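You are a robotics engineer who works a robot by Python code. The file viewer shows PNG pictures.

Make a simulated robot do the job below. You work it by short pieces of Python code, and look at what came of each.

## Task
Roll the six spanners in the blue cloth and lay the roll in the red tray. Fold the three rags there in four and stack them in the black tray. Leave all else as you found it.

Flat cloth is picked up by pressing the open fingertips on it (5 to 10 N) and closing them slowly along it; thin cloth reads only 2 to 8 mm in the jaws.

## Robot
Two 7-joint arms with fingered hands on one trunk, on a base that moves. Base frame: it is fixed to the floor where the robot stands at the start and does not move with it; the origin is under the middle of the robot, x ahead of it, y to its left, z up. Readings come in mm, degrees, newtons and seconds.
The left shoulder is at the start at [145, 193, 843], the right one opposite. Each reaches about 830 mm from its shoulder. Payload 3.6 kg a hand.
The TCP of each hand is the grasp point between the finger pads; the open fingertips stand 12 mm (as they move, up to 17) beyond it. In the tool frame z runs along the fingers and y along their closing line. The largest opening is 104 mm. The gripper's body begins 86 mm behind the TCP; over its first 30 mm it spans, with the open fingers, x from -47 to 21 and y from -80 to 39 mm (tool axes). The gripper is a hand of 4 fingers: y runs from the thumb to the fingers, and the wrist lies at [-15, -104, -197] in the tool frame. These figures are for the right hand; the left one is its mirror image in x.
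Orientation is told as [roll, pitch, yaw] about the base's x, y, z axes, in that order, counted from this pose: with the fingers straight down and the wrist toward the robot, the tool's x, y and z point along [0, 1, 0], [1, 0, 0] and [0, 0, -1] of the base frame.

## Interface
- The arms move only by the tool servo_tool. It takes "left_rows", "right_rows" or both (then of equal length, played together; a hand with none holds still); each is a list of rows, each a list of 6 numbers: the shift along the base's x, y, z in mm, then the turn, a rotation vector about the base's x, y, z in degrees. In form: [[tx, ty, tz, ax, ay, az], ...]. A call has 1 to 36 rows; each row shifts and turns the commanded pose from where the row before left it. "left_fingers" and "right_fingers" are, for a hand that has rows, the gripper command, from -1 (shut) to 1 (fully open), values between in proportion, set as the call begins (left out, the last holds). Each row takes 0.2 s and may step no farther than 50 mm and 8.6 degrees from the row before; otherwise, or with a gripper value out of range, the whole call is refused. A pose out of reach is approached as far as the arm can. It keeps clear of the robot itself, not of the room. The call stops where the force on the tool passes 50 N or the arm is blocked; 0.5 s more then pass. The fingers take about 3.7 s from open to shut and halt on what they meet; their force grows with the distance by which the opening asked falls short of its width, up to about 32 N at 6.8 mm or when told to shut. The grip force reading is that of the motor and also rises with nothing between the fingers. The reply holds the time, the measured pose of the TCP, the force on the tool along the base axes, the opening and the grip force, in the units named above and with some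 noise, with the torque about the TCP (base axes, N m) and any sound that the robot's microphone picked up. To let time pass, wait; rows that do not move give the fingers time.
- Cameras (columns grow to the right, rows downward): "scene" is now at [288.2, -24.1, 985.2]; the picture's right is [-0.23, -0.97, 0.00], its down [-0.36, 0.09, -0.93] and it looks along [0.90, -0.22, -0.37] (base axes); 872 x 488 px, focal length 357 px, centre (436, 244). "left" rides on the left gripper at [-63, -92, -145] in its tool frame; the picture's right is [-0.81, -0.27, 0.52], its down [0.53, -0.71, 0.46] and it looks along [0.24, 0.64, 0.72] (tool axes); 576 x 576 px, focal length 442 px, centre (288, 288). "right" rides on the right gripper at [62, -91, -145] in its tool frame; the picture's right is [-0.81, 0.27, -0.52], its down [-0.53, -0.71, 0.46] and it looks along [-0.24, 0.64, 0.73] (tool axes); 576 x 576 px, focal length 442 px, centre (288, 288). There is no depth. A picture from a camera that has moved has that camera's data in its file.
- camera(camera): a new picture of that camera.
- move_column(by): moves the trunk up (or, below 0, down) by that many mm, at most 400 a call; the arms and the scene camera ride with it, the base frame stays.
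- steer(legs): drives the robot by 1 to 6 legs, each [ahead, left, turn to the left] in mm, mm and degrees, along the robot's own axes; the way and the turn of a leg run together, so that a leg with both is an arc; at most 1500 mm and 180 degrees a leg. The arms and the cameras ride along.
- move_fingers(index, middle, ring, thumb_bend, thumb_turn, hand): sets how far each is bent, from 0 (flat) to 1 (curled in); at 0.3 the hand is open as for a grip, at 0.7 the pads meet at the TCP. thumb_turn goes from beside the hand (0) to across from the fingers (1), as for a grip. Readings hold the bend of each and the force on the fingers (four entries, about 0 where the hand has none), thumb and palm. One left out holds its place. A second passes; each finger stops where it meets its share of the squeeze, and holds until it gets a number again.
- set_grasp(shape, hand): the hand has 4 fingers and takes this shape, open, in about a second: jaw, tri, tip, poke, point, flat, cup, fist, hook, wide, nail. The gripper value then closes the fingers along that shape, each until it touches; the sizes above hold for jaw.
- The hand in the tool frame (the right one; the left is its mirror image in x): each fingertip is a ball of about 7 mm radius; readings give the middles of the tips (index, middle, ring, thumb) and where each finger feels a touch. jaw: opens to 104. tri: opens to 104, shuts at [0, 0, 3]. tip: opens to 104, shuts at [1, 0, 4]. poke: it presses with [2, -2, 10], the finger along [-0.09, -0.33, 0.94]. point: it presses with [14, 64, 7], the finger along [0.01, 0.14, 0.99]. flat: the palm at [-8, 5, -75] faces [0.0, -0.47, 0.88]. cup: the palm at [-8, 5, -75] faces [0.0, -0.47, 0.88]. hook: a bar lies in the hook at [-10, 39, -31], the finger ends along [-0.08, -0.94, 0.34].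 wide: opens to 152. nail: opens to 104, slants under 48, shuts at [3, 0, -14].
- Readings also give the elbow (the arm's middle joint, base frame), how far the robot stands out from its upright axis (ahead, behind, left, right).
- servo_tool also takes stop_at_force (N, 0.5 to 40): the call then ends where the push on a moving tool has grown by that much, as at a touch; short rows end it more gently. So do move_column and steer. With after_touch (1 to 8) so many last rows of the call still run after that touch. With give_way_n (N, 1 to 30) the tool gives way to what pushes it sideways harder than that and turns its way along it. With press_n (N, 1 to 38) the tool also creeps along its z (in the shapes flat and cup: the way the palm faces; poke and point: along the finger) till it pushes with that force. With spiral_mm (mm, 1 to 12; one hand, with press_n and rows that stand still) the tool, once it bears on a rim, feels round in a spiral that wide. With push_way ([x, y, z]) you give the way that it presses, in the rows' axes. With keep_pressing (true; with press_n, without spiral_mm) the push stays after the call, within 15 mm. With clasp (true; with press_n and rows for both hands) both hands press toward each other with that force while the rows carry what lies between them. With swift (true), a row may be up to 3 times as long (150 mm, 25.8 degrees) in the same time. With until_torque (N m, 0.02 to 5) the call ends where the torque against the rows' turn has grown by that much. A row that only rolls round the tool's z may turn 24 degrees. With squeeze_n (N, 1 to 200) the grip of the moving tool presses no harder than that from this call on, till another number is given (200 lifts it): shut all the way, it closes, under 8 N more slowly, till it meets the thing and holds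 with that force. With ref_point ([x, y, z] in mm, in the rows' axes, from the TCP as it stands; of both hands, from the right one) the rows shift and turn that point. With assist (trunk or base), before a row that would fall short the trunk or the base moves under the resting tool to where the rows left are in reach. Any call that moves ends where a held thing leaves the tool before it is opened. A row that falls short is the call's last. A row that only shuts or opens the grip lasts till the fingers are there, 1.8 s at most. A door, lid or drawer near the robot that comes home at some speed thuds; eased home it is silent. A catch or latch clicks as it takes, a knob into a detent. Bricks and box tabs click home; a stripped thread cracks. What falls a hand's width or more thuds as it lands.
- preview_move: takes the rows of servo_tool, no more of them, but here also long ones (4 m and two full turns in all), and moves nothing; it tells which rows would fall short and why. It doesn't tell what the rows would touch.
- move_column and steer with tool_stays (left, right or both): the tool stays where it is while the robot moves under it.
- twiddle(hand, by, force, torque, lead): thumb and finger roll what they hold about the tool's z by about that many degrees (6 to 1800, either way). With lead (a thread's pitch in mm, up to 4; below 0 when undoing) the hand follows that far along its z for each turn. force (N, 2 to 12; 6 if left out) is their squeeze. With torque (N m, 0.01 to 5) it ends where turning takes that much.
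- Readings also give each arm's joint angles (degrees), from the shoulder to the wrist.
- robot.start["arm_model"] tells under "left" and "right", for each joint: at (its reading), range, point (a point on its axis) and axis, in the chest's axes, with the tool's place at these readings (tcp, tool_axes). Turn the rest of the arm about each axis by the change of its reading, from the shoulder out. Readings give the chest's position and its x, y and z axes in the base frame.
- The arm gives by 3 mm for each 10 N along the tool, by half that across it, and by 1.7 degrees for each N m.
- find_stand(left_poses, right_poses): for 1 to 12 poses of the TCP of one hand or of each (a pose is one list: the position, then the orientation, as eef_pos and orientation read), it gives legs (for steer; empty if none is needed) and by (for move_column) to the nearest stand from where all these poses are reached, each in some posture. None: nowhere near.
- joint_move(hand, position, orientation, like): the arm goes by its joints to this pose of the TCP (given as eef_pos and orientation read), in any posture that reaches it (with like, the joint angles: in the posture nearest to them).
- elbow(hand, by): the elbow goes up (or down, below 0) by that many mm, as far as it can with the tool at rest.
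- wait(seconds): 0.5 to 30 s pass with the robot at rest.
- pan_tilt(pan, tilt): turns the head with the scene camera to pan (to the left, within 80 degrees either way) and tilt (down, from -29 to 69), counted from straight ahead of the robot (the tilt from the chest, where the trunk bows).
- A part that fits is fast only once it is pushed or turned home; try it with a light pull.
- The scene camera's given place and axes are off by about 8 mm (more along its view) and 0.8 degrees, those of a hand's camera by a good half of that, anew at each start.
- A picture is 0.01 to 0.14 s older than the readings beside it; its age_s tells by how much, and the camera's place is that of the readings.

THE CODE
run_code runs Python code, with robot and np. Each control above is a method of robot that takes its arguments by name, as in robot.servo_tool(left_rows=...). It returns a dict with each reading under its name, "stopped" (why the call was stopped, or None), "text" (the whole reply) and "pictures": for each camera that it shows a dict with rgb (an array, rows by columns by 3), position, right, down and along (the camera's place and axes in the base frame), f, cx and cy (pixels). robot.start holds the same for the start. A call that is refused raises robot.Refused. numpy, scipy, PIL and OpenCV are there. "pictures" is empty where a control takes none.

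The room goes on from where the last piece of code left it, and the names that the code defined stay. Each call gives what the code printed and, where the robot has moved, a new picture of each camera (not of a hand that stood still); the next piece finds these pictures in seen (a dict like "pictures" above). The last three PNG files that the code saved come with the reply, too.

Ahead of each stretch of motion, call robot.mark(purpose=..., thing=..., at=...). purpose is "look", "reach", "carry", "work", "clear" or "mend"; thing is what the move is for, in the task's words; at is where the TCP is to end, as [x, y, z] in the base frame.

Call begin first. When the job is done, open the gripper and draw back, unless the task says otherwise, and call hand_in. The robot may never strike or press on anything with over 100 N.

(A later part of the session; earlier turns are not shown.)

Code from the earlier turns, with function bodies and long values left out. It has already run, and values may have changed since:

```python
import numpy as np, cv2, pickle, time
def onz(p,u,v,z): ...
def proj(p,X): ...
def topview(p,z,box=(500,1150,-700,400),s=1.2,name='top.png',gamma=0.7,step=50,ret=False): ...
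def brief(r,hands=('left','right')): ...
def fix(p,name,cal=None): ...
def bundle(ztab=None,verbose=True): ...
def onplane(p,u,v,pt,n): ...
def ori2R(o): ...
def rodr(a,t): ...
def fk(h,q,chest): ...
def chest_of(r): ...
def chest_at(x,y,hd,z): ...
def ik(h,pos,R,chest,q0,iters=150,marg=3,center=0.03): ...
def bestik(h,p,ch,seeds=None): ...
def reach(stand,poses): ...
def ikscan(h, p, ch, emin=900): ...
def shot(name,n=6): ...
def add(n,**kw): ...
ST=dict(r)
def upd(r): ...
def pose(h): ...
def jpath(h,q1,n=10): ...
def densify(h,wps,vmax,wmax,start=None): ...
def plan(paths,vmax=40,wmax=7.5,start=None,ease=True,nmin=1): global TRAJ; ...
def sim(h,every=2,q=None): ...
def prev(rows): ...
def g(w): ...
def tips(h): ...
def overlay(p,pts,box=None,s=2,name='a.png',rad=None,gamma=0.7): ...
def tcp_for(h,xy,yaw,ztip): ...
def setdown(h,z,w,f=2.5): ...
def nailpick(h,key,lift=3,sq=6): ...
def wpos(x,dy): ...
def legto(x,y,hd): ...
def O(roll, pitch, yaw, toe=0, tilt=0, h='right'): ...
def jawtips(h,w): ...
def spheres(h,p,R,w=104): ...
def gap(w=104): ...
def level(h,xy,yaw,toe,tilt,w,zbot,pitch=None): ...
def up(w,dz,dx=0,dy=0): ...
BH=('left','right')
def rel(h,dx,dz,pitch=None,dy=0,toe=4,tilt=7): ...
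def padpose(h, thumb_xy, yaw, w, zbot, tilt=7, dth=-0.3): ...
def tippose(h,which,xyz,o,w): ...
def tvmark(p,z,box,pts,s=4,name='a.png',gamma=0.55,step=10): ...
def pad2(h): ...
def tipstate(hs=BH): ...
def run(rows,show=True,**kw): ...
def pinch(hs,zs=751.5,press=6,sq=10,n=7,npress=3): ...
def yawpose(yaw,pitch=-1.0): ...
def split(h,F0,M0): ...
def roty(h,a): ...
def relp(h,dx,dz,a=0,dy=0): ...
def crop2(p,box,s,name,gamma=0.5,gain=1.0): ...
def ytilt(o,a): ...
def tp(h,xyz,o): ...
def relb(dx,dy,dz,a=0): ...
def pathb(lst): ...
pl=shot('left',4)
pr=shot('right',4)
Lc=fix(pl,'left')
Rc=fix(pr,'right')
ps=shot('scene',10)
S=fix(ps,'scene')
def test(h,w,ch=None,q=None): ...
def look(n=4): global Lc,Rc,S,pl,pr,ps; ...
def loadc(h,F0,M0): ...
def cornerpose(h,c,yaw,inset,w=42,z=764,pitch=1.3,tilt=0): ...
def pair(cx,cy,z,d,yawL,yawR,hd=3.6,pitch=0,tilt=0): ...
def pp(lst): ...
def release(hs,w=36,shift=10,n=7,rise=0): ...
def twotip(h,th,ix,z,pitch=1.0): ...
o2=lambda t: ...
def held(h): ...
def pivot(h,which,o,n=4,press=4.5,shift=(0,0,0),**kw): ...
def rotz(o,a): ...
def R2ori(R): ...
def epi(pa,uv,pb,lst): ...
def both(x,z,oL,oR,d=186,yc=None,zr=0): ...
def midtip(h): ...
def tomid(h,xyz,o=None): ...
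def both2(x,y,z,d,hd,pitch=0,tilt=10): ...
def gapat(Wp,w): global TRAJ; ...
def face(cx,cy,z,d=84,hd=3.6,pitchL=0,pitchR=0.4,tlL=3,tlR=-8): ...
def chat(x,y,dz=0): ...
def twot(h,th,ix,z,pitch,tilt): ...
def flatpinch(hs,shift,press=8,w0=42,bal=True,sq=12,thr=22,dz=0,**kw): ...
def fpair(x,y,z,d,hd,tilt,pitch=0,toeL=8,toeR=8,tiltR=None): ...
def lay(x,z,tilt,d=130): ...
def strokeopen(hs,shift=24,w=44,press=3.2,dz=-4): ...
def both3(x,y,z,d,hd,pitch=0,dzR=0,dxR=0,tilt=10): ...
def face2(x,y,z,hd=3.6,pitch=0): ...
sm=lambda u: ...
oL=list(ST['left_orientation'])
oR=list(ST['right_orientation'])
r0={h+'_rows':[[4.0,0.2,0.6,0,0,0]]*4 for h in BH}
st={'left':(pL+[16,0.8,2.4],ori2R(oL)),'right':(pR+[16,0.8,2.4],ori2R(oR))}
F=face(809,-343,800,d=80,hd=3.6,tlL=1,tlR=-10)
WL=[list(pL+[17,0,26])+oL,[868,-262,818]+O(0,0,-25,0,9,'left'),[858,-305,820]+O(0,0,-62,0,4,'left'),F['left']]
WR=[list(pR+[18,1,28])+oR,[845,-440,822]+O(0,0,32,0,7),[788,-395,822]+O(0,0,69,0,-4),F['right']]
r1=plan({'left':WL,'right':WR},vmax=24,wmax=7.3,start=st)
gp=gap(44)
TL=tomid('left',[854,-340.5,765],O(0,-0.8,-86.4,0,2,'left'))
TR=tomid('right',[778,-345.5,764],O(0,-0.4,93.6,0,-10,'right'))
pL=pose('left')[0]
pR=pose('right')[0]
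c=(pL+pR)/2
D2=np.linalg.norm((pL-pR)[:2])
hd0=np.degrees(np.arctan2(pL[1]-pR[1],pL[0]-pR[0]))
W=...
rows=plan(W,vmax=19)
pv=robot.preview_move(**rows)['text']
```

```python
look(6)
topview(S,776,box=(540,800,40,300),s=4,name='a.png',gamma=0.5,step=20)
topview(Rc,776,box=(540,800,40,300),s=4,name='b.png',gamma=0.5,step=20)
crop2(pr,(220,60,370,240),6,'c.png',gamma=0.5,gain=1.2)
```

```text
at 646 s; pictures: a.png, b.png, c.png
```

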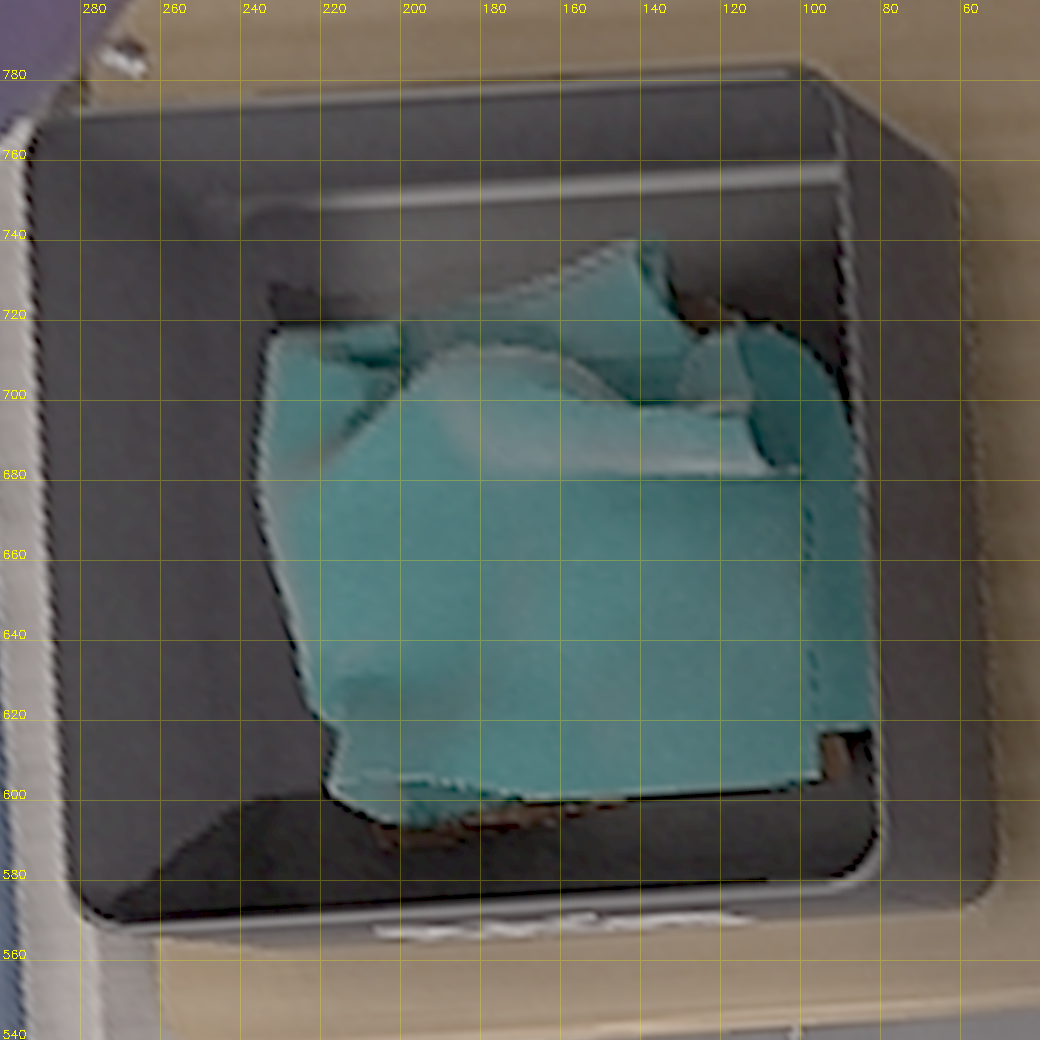

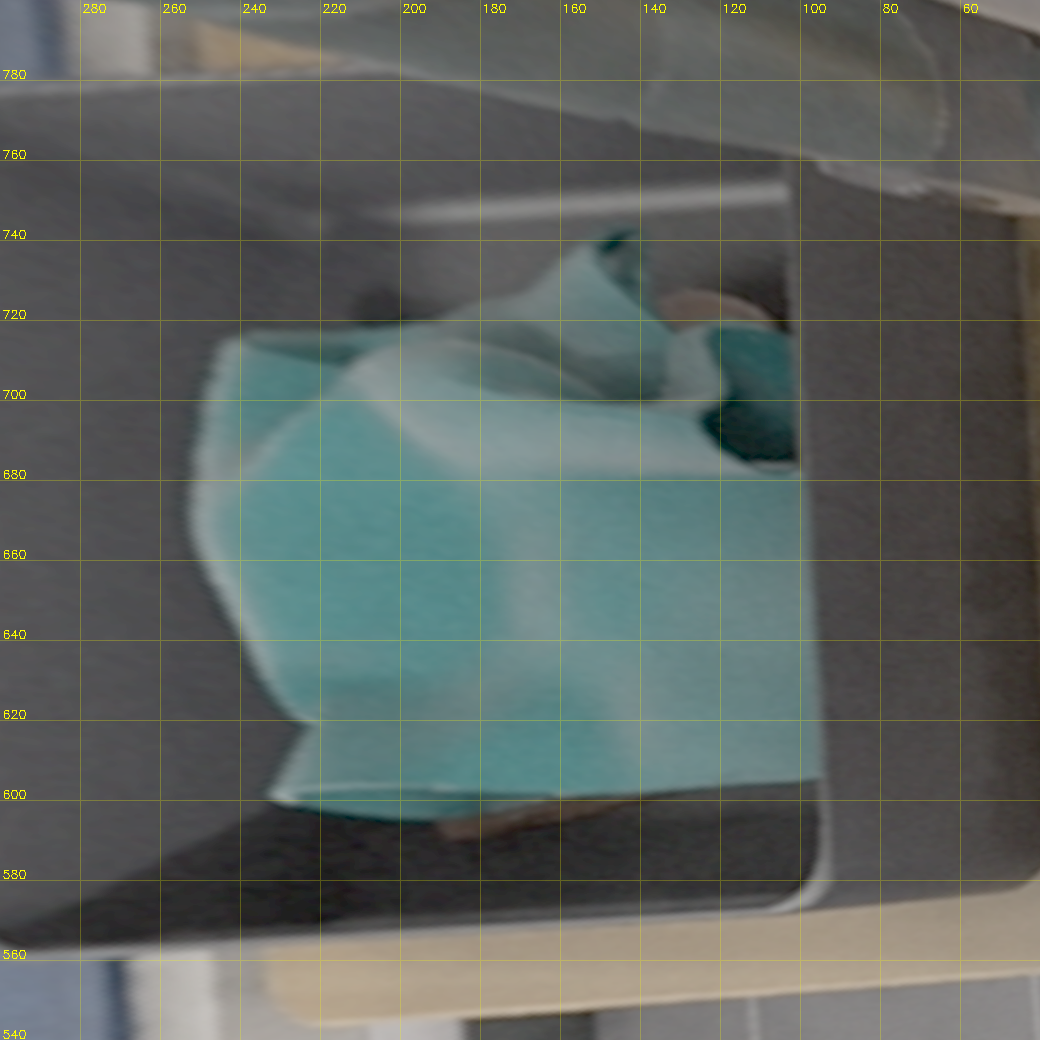

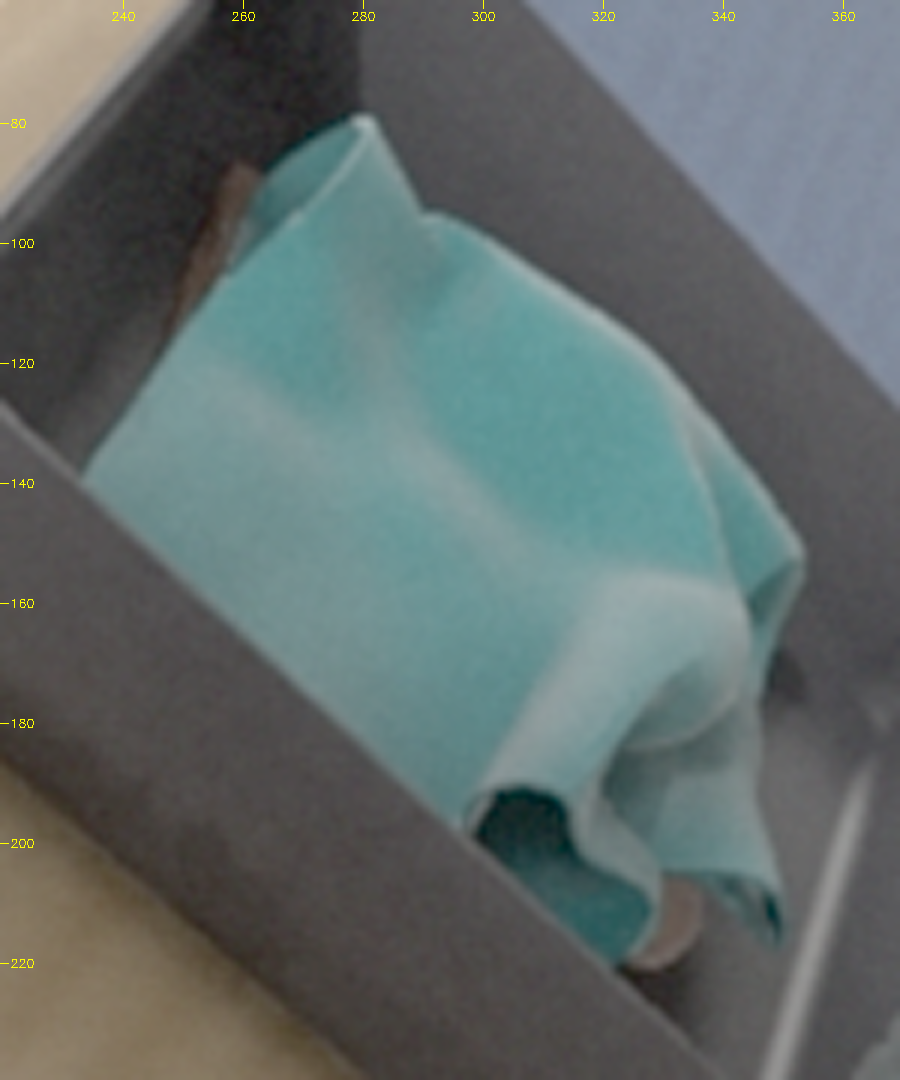

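```python
leg=legto(344,-108,3.5);print(leg)
robot.mark(purpose='carry',thing='grey rag',at=[700,205,803])
r=upd(robot.steer(legs=[leg]));print(r['stopped'],ST['robot x, y, heading']);tipstate();print(pose('left')[0],pose('right')[0],ST['left_orientation'],ST['right_orientation'])
look(3)
topview(S,796,box=(520,860,-40,340),s=2.8,name='a.png',gamma=0.5,step=20)
```

```text
[-44.0, 193.0, -0.2]
None [346.9, -107.9, 3.1]
   left w 6.5 gf 12.3 d 16.2 [-2.3  7.1  3.2] [-0.8 -9.   2.2] z [889.8 890.7] F [-0.9, -0.4, 0.2]
   right w 6.1 gf 12.3 d 16.7 [1.2 6.1 3.3] [ -1.5 -10.3   1.6] z [889.3 891.3] F [0.9, -0.3, -0.5]
[702.5  53.  892.9] [625.7  48.2 892.7] [-2.0, 0.1, -86.3] [-8.7, 0.0, 93.7]
at 650 s; pictures: scene, right, left, a.png
```

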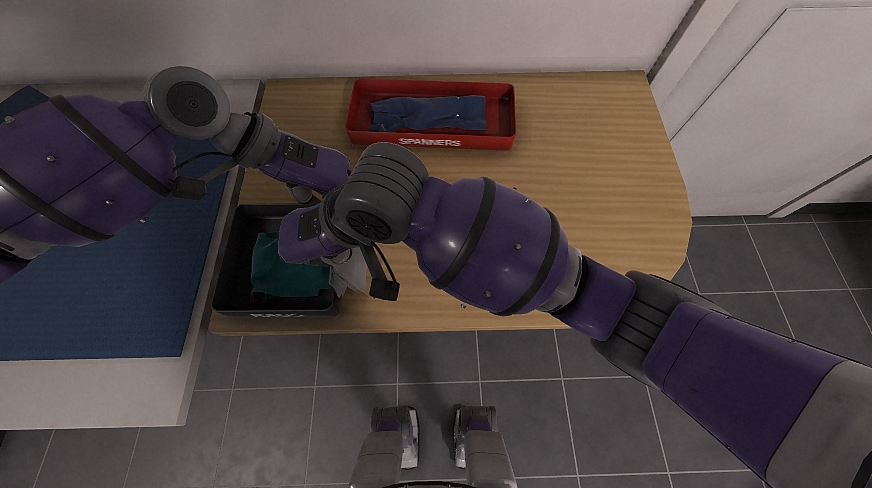

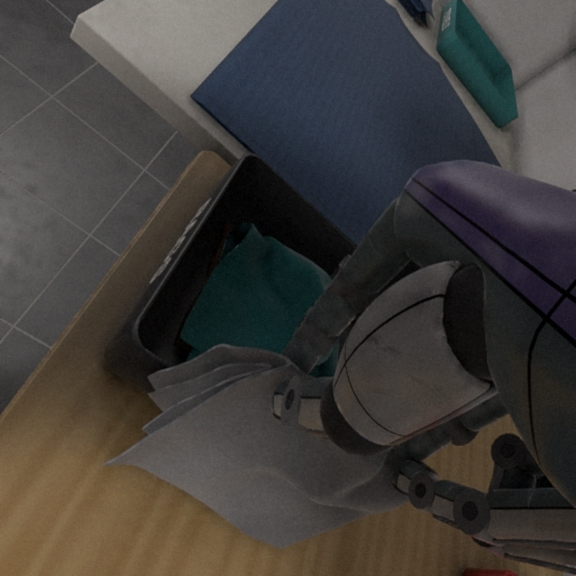

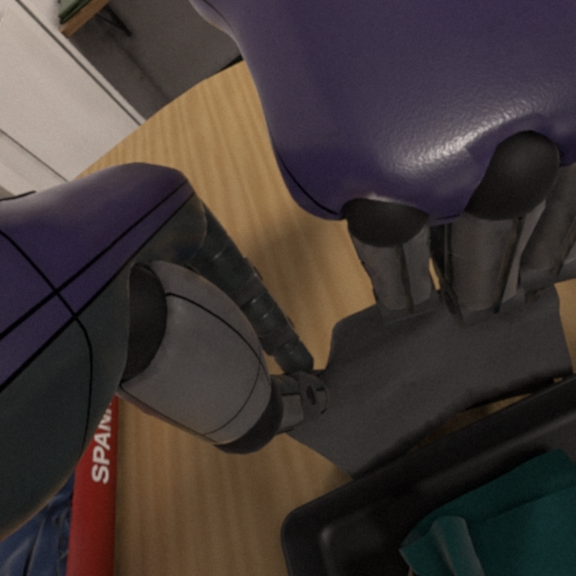

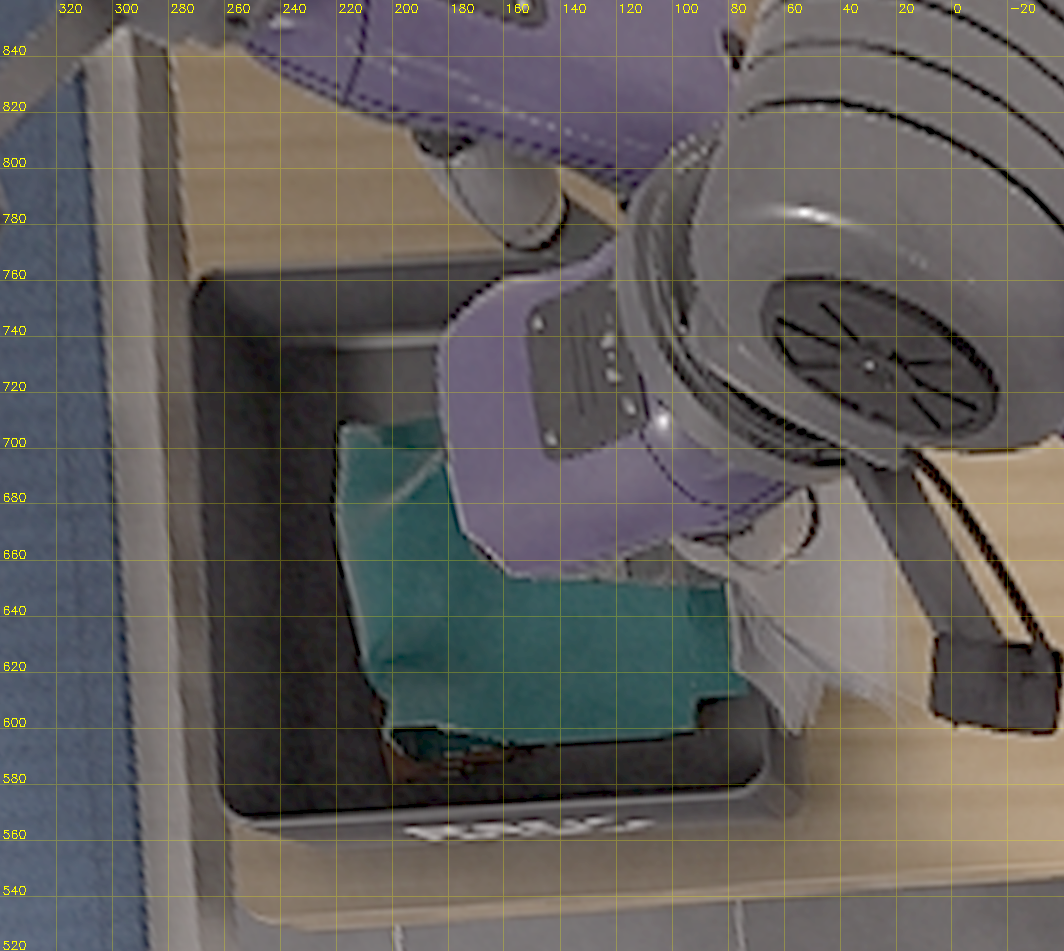

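```python
W=pp([face2(664,118,868),face2(662,164,848),face2(661,189,824),face2(661,203,803)])
rows=plan(W,vmax=15);gap(10);pv=robot.preview_move(**rows)['text'];print(len(rows['left_rows']),pv[:60])
if 'every row is in reach' in pv:
    run(rows);tipstate()
    look(4)
    topview(S,788,box=(540,800,40,300),s=4,name='a.png',gamma=0.5,step=20)
```

```text
min gap between hands 30 mm at row 0, end 30
13 every row is in reach
left fingertips at the last pose, as n
stopped: None clock 653.2
  left pos [699.2, 205.4, 803.2] ori [-2.0, 0.1, -86.2] F [-1.2, -0.5, 0.3] w 6.5 gf 12.0 ff [0.1, 0.0, 0.0, 0.1, 0.0, 0.1] q [37.0, 52.2, -43.1, 74.4, 98.5, -68.9, -91.6]
  right pos [622.9, 200.0, 803.4] ori [-9.0, 0.0, 93.7] F [1.0, -0.3, -0.7] w 6.1 gf 11.6 ff [0.0, 0.0, 0.0, 0.1, 0.0, 0.0] q [53.1, -14.5, -88.3, 62.6, 38.7, -43.4, -12.0]
   left w 6.5 gf 12.0 d 16.2 [-2.3  7.1  3.2] [-0.8 -9.   2.2] z [800.1 801. ] F [-1.2, -0.5, 0.3]
   right w 6.1 gf 11.6 d 16.7 [1.2 6.1 3.3] [ -1.5 -10.3   1.6] z [800.  802.1] F [1.0, -0.3, -0.7]
at 653 s; pictures: scene, right, left, a.png
```

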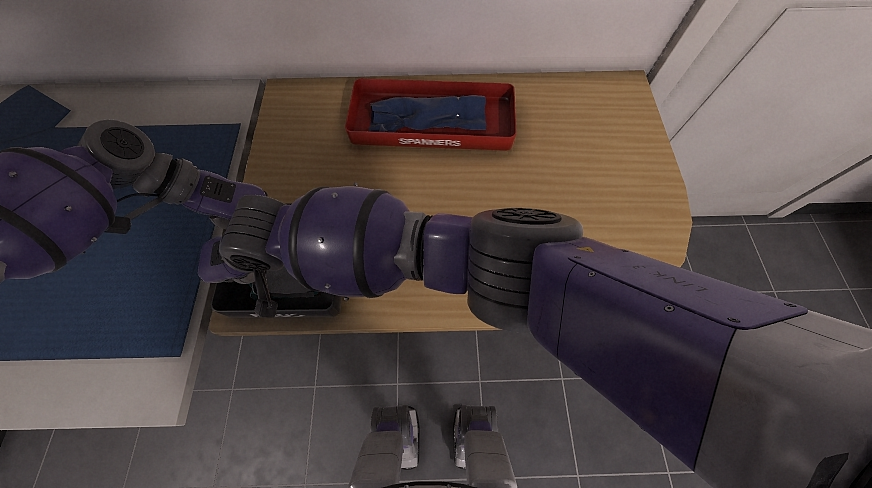

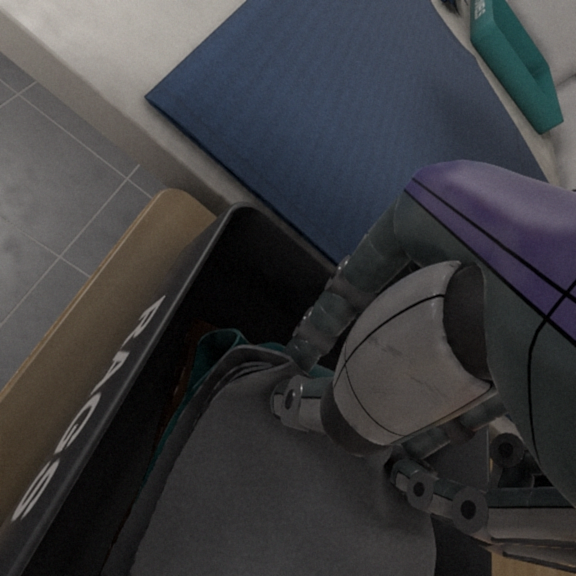

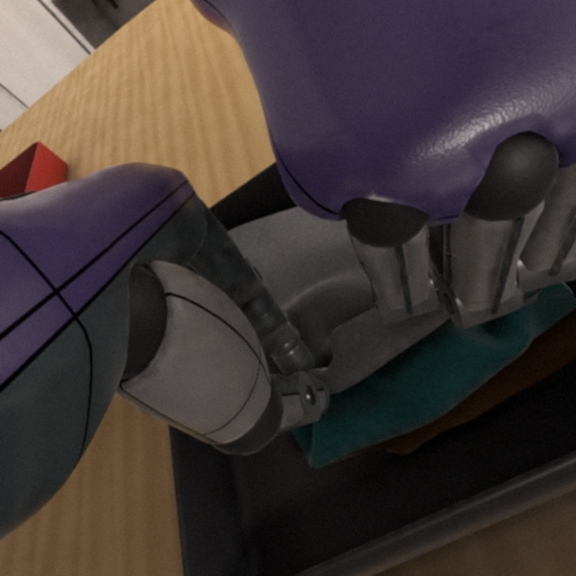

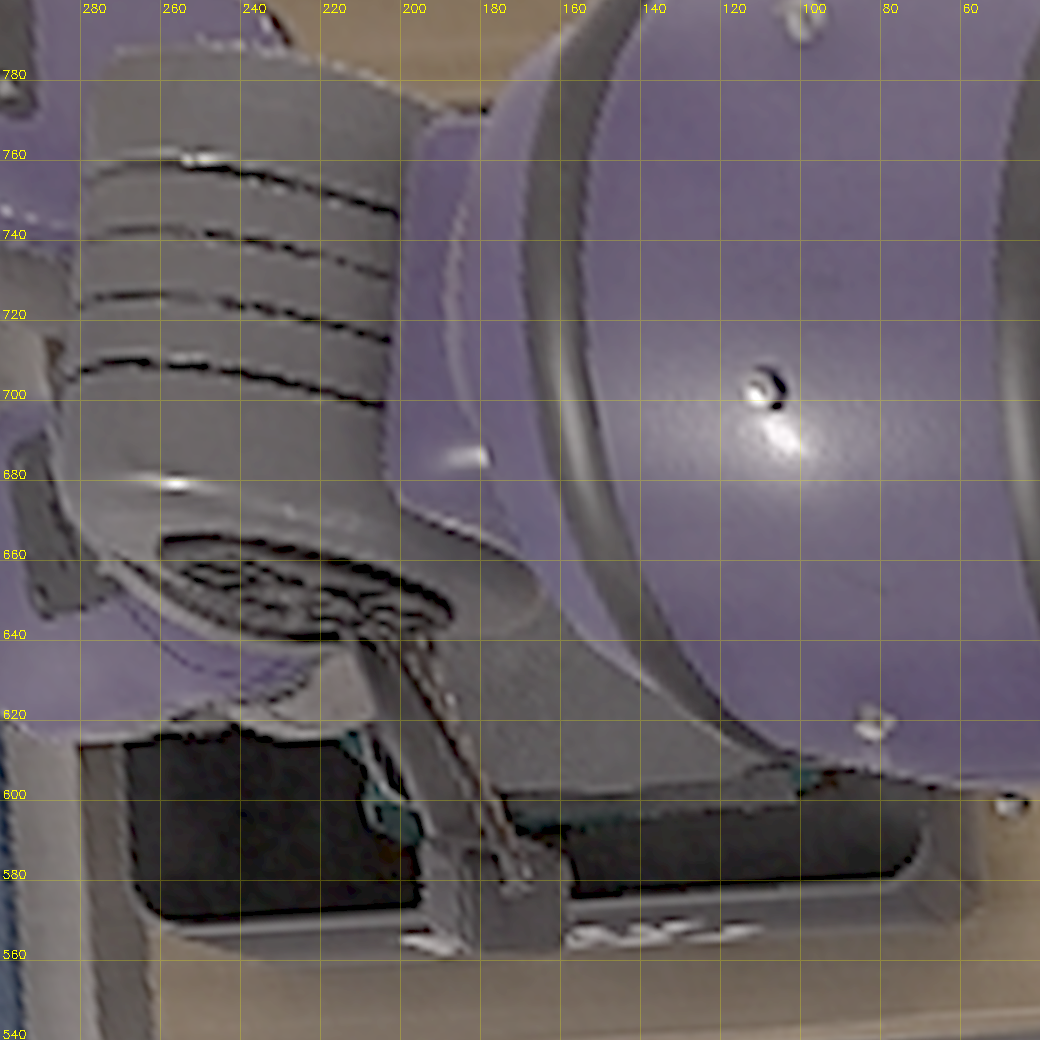

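```python
pL=pose('left')[0];pR=pose('right')[0];oL=list(ST['left_orientation']);oR=list(ST['right_orientation'])
r0={h+'_rows':[[0,2.2,0.0,0,0,0]]*3+[[0,2.2,4,0,0,0]] for h in BH}
st={'left':(pL+[0,8.8,4],ori2R(oL)),'right':(pR+[0,8.8,4],ori2R(oR))}
WL=[list(pL+[2,9,50])+oL,[722,185,900]+O(0,0,-78,0,6,'left'),[738,125,915]+O(0,0,-60,0,12,'left'),[740,60,925]+O(0,0,-42,0,20,'left')]
WR=[list(pR+[-2,7,50])+oR,[626,135,892]+O(0,0,84,0,-5),[660,-20,900]+O(0,0,56,0,0),[715,-170,905]+O(0,-8,28,0,0)]
r1=plan({'left':WL,'right':WR},vmax=30,wmax=7.3,start=st)
gp=gap(42)
rows={k:r0[k]+r1[k] for k in r0};pv=robot.preview_move(**rows)['text'];print(len(rows['left_rows']),pv[:60])
if gp>3 and 'every row is in reach' in pv:
    robot.mark(purpose='clear',thing='grey rag',at=[715,-170,905])
    run(rows,left_fingers=g(36),right_fingers=g(40));tipstate()
    look(8)
    topview(S,790,box=(540,800,40,300),s=4,name='a.png',gamma=0.5,step=20)
    crop2(ps,(205,195,355,325),8,'b.png',gamma=0.55,gain=1.2)
```

```text
min gap between hands 30 mm at row 0, end 168
20 every row is in reach
left fingertips at the last pose, as n
stopped: None clock 657.5
  left pos [740.1, 60.0, 924.9] ori [-20.2, -0.1, -42.0] F [-0.7, -0.5, 0.1] w 36.8 gf 0.1 ff [0.0, 0.0, 0.0, 0.1, 0.0, 0.0] q [42.1, 52.5, -43.9, 103.0, 83.4, -56.4, -10.7]
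  right pos [714.8, -170.6, 904.7] ori [0.1, -8.2, 28.1] F [0.0, -0.4, -0.5] w 38.6 gf 0.0 ff [0.1, 0.0, 0.0, 0.1, 0.1, 0.0] q [34.9, 48.7, -60.2, 129.2, 9.6, -61.5, 49.9]
   left w 36.8 gf 0.1 d 51.8 [-0.1 25.6  4.3] [ -0.2 -26.2   2.7] z [920.9 922.4] F [-0.7, -0.5, 0.1]
   right w 38.6 gf 0.0 d 55.3 [ 0.9 27.2  3.8] [ -0.5 -28.1   3.3] z [904.8 897.4] F [0.0, -0.4, -0.5]
at 658 s; pictures: scene, right, left, a.png, b.png
```

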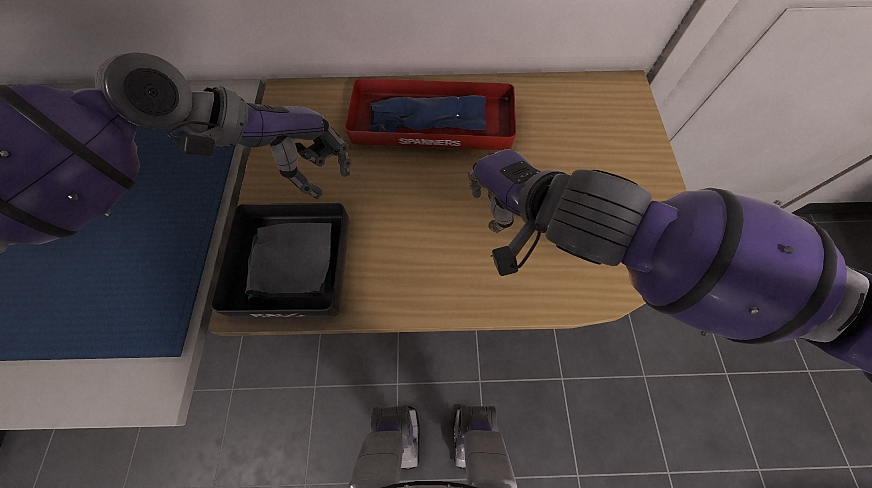

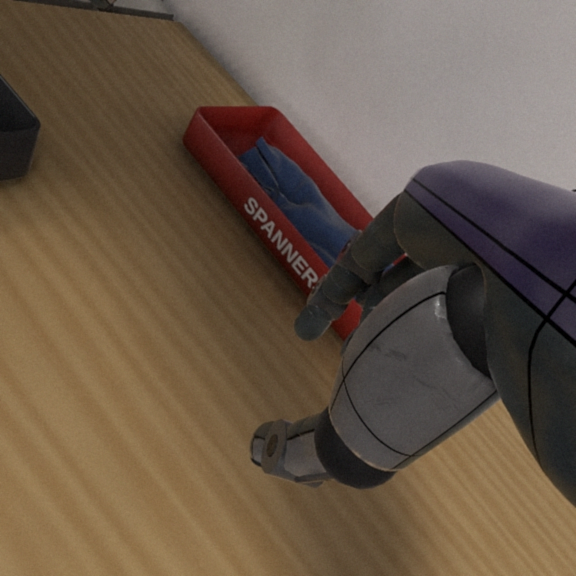

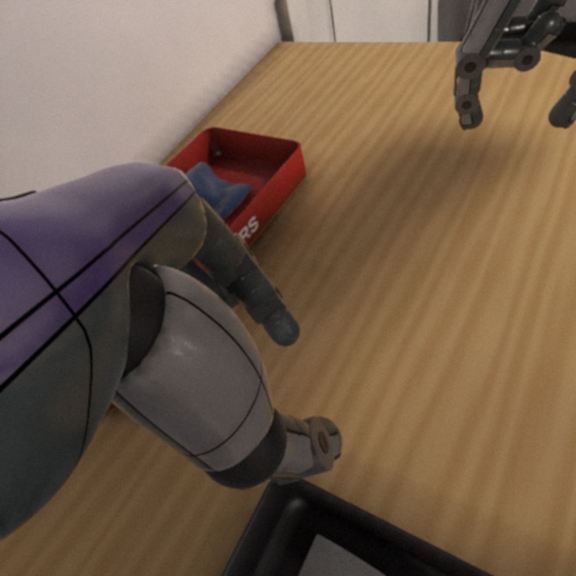

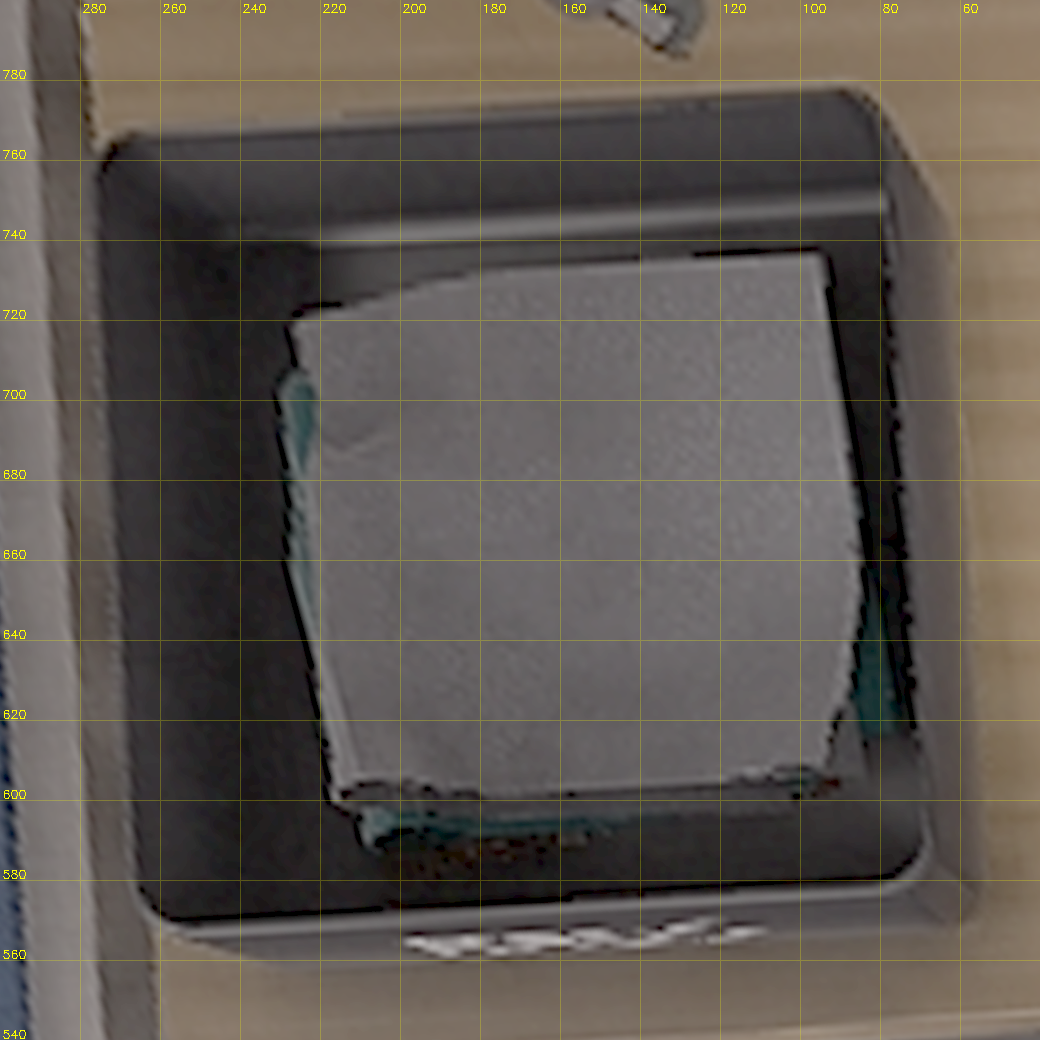

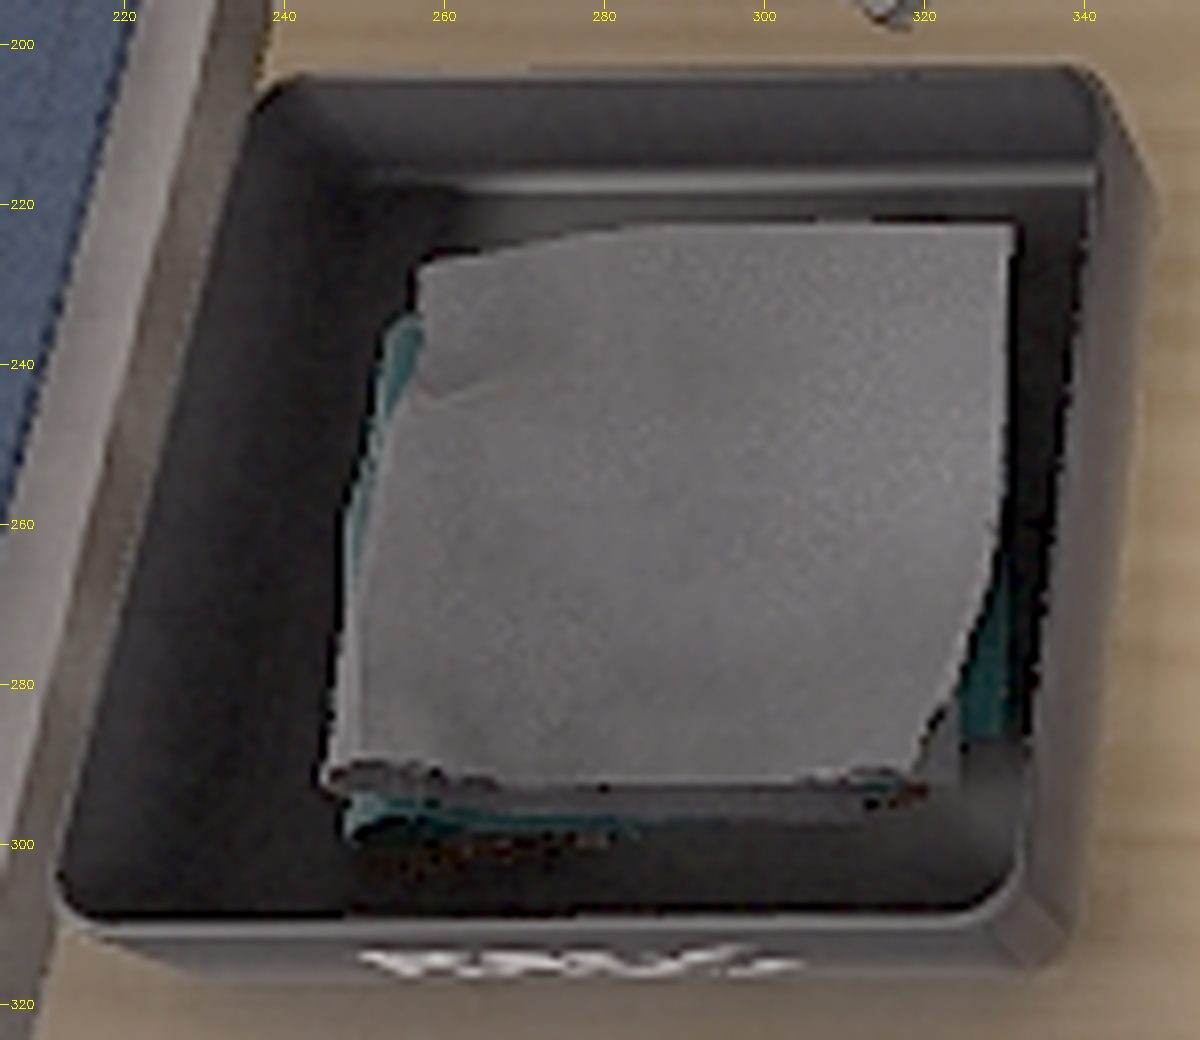

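```python
look(10)
crop2(ps,(340,70,525,155),7,'a.png',gamma=0.6,gain=1.2)
crop2(pr,(170,90,400,330),4,'b.png',gamma=0.6,gain=1.2)
crop2(pl,(160,115,320,260),5,'c.png',gamma=0.6,gain=1.2)
```

```text
at 658 s; pictures: a.png, b.png, c.png
```

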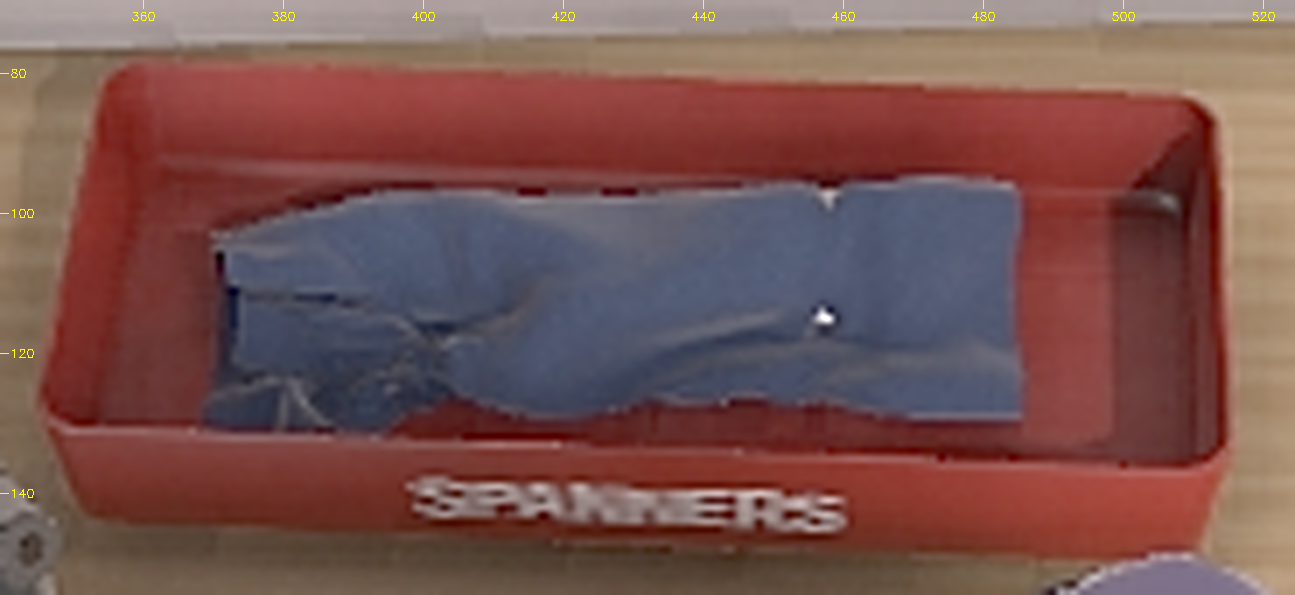

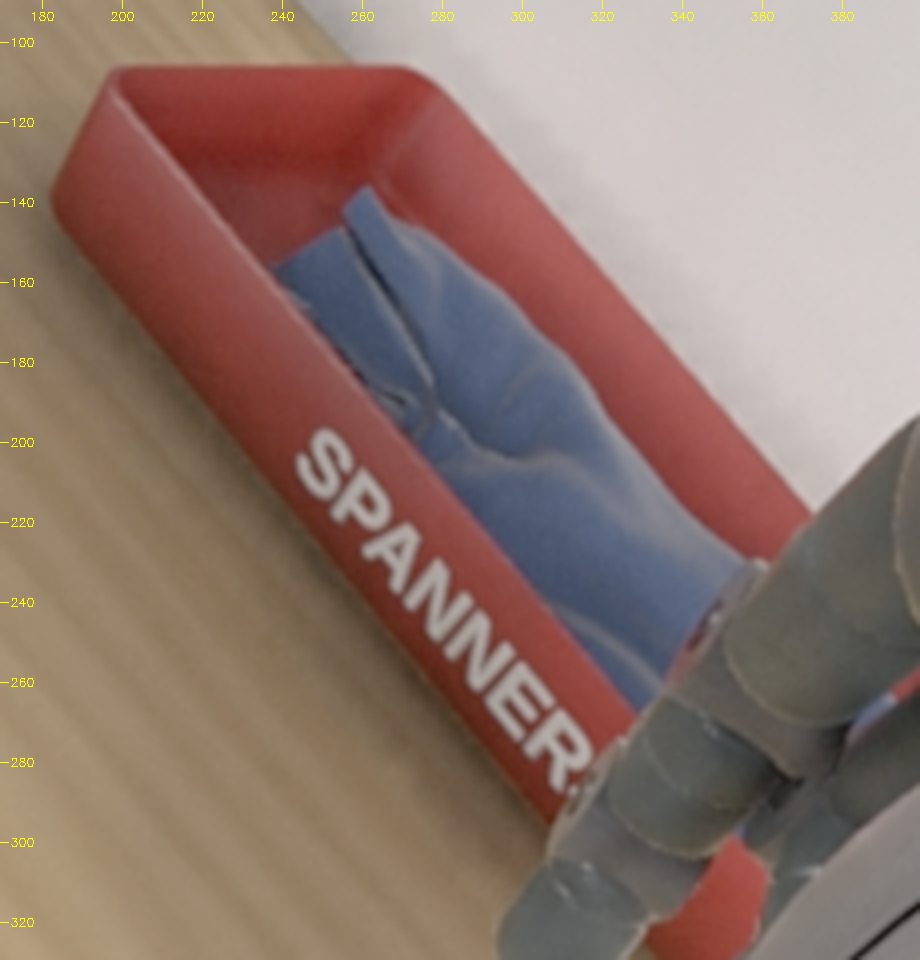

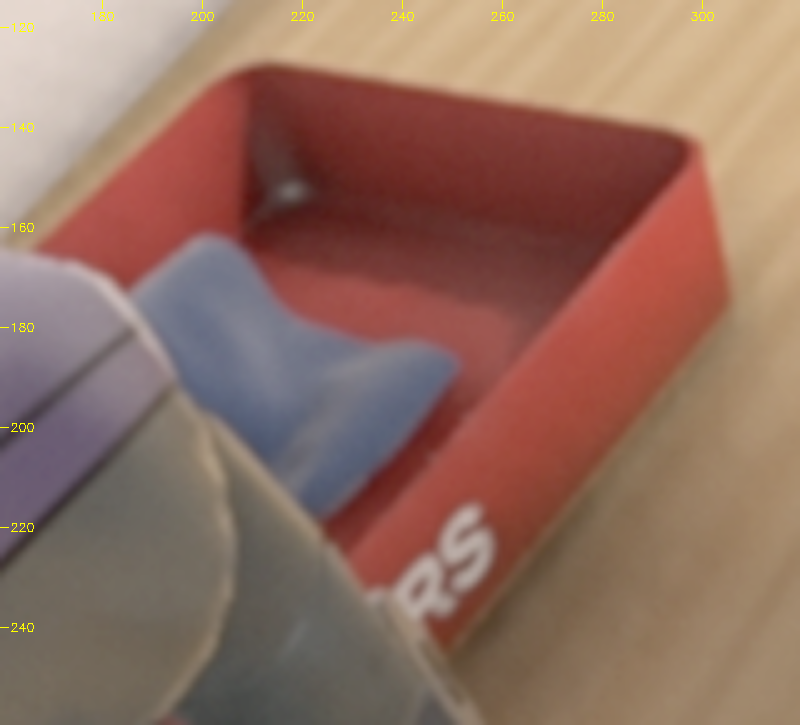

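```python
l0=list(pose('left')[0])+list(ST['left_orientation']);p0=list(pose('right')[0])+list(ST['right_orientation'])
WL=[[700,35,975]+O(0,-10,-28,0,14,'left')];WR=[[695,-215,965]+O(0,-12,24,0,6)]
rows=plan({'left':WL,'right':WR},vmax=12);gp=gap(104);pv=robot.preview_move(**rows)['text'];print(len(rows['left_rows']),pv[:60])
if gp>20 and 'every row is in reach' in pv:
    robot.mark(purpose='clear',thing='rags and spanner roll',at=[695,-215,965])
    run(rows,left_fingers=1,right_fingers=1)
```

```text
min gap between hands 138 mm at row 0, end 171
7 every row is in reach
left fingertips at the last pose, as n
stopped: None clock 659.3
  left pos [700.2, 33.9, 975.7] ori [-13.8, -10.3, -28.1] F [0.1, -0.5, 0.2] w 92.4 gf 0.0 ff [0.1, 0.1, 0.0, 0.1, 0.0, 0.0] q [27.6, 62.7, -37.8, 131.4, 49.5, -44.3, 28.0]
  right pos [694.0, -213.8, 965.4] ori [6.0, -11.8, 24.0] F [0.1, -0.8, -0.5] w 104.0 gf 0.1 ff [0.1, 0.1, 0.0, 0.1, 0.1, 0.1] q [30.0, 64.3, -51.7, 141.7, 14.1, -55.4, 58.8]
at 659 s; pictures: scene, right, left
```

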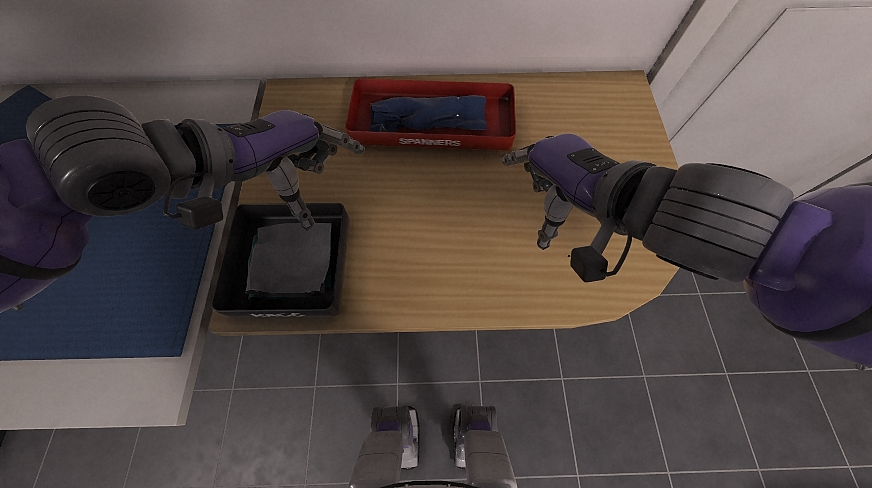

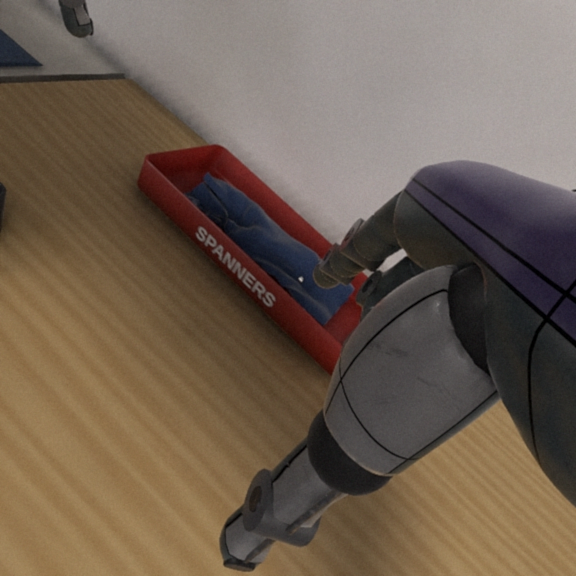

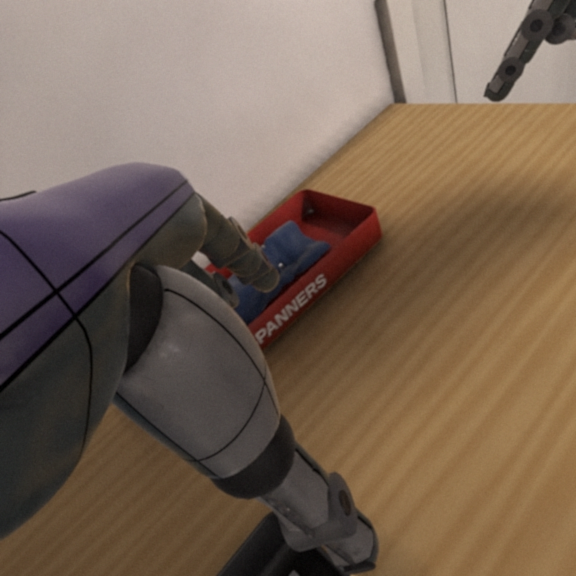

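Request:
hand_in()

```text
Handed in.
```

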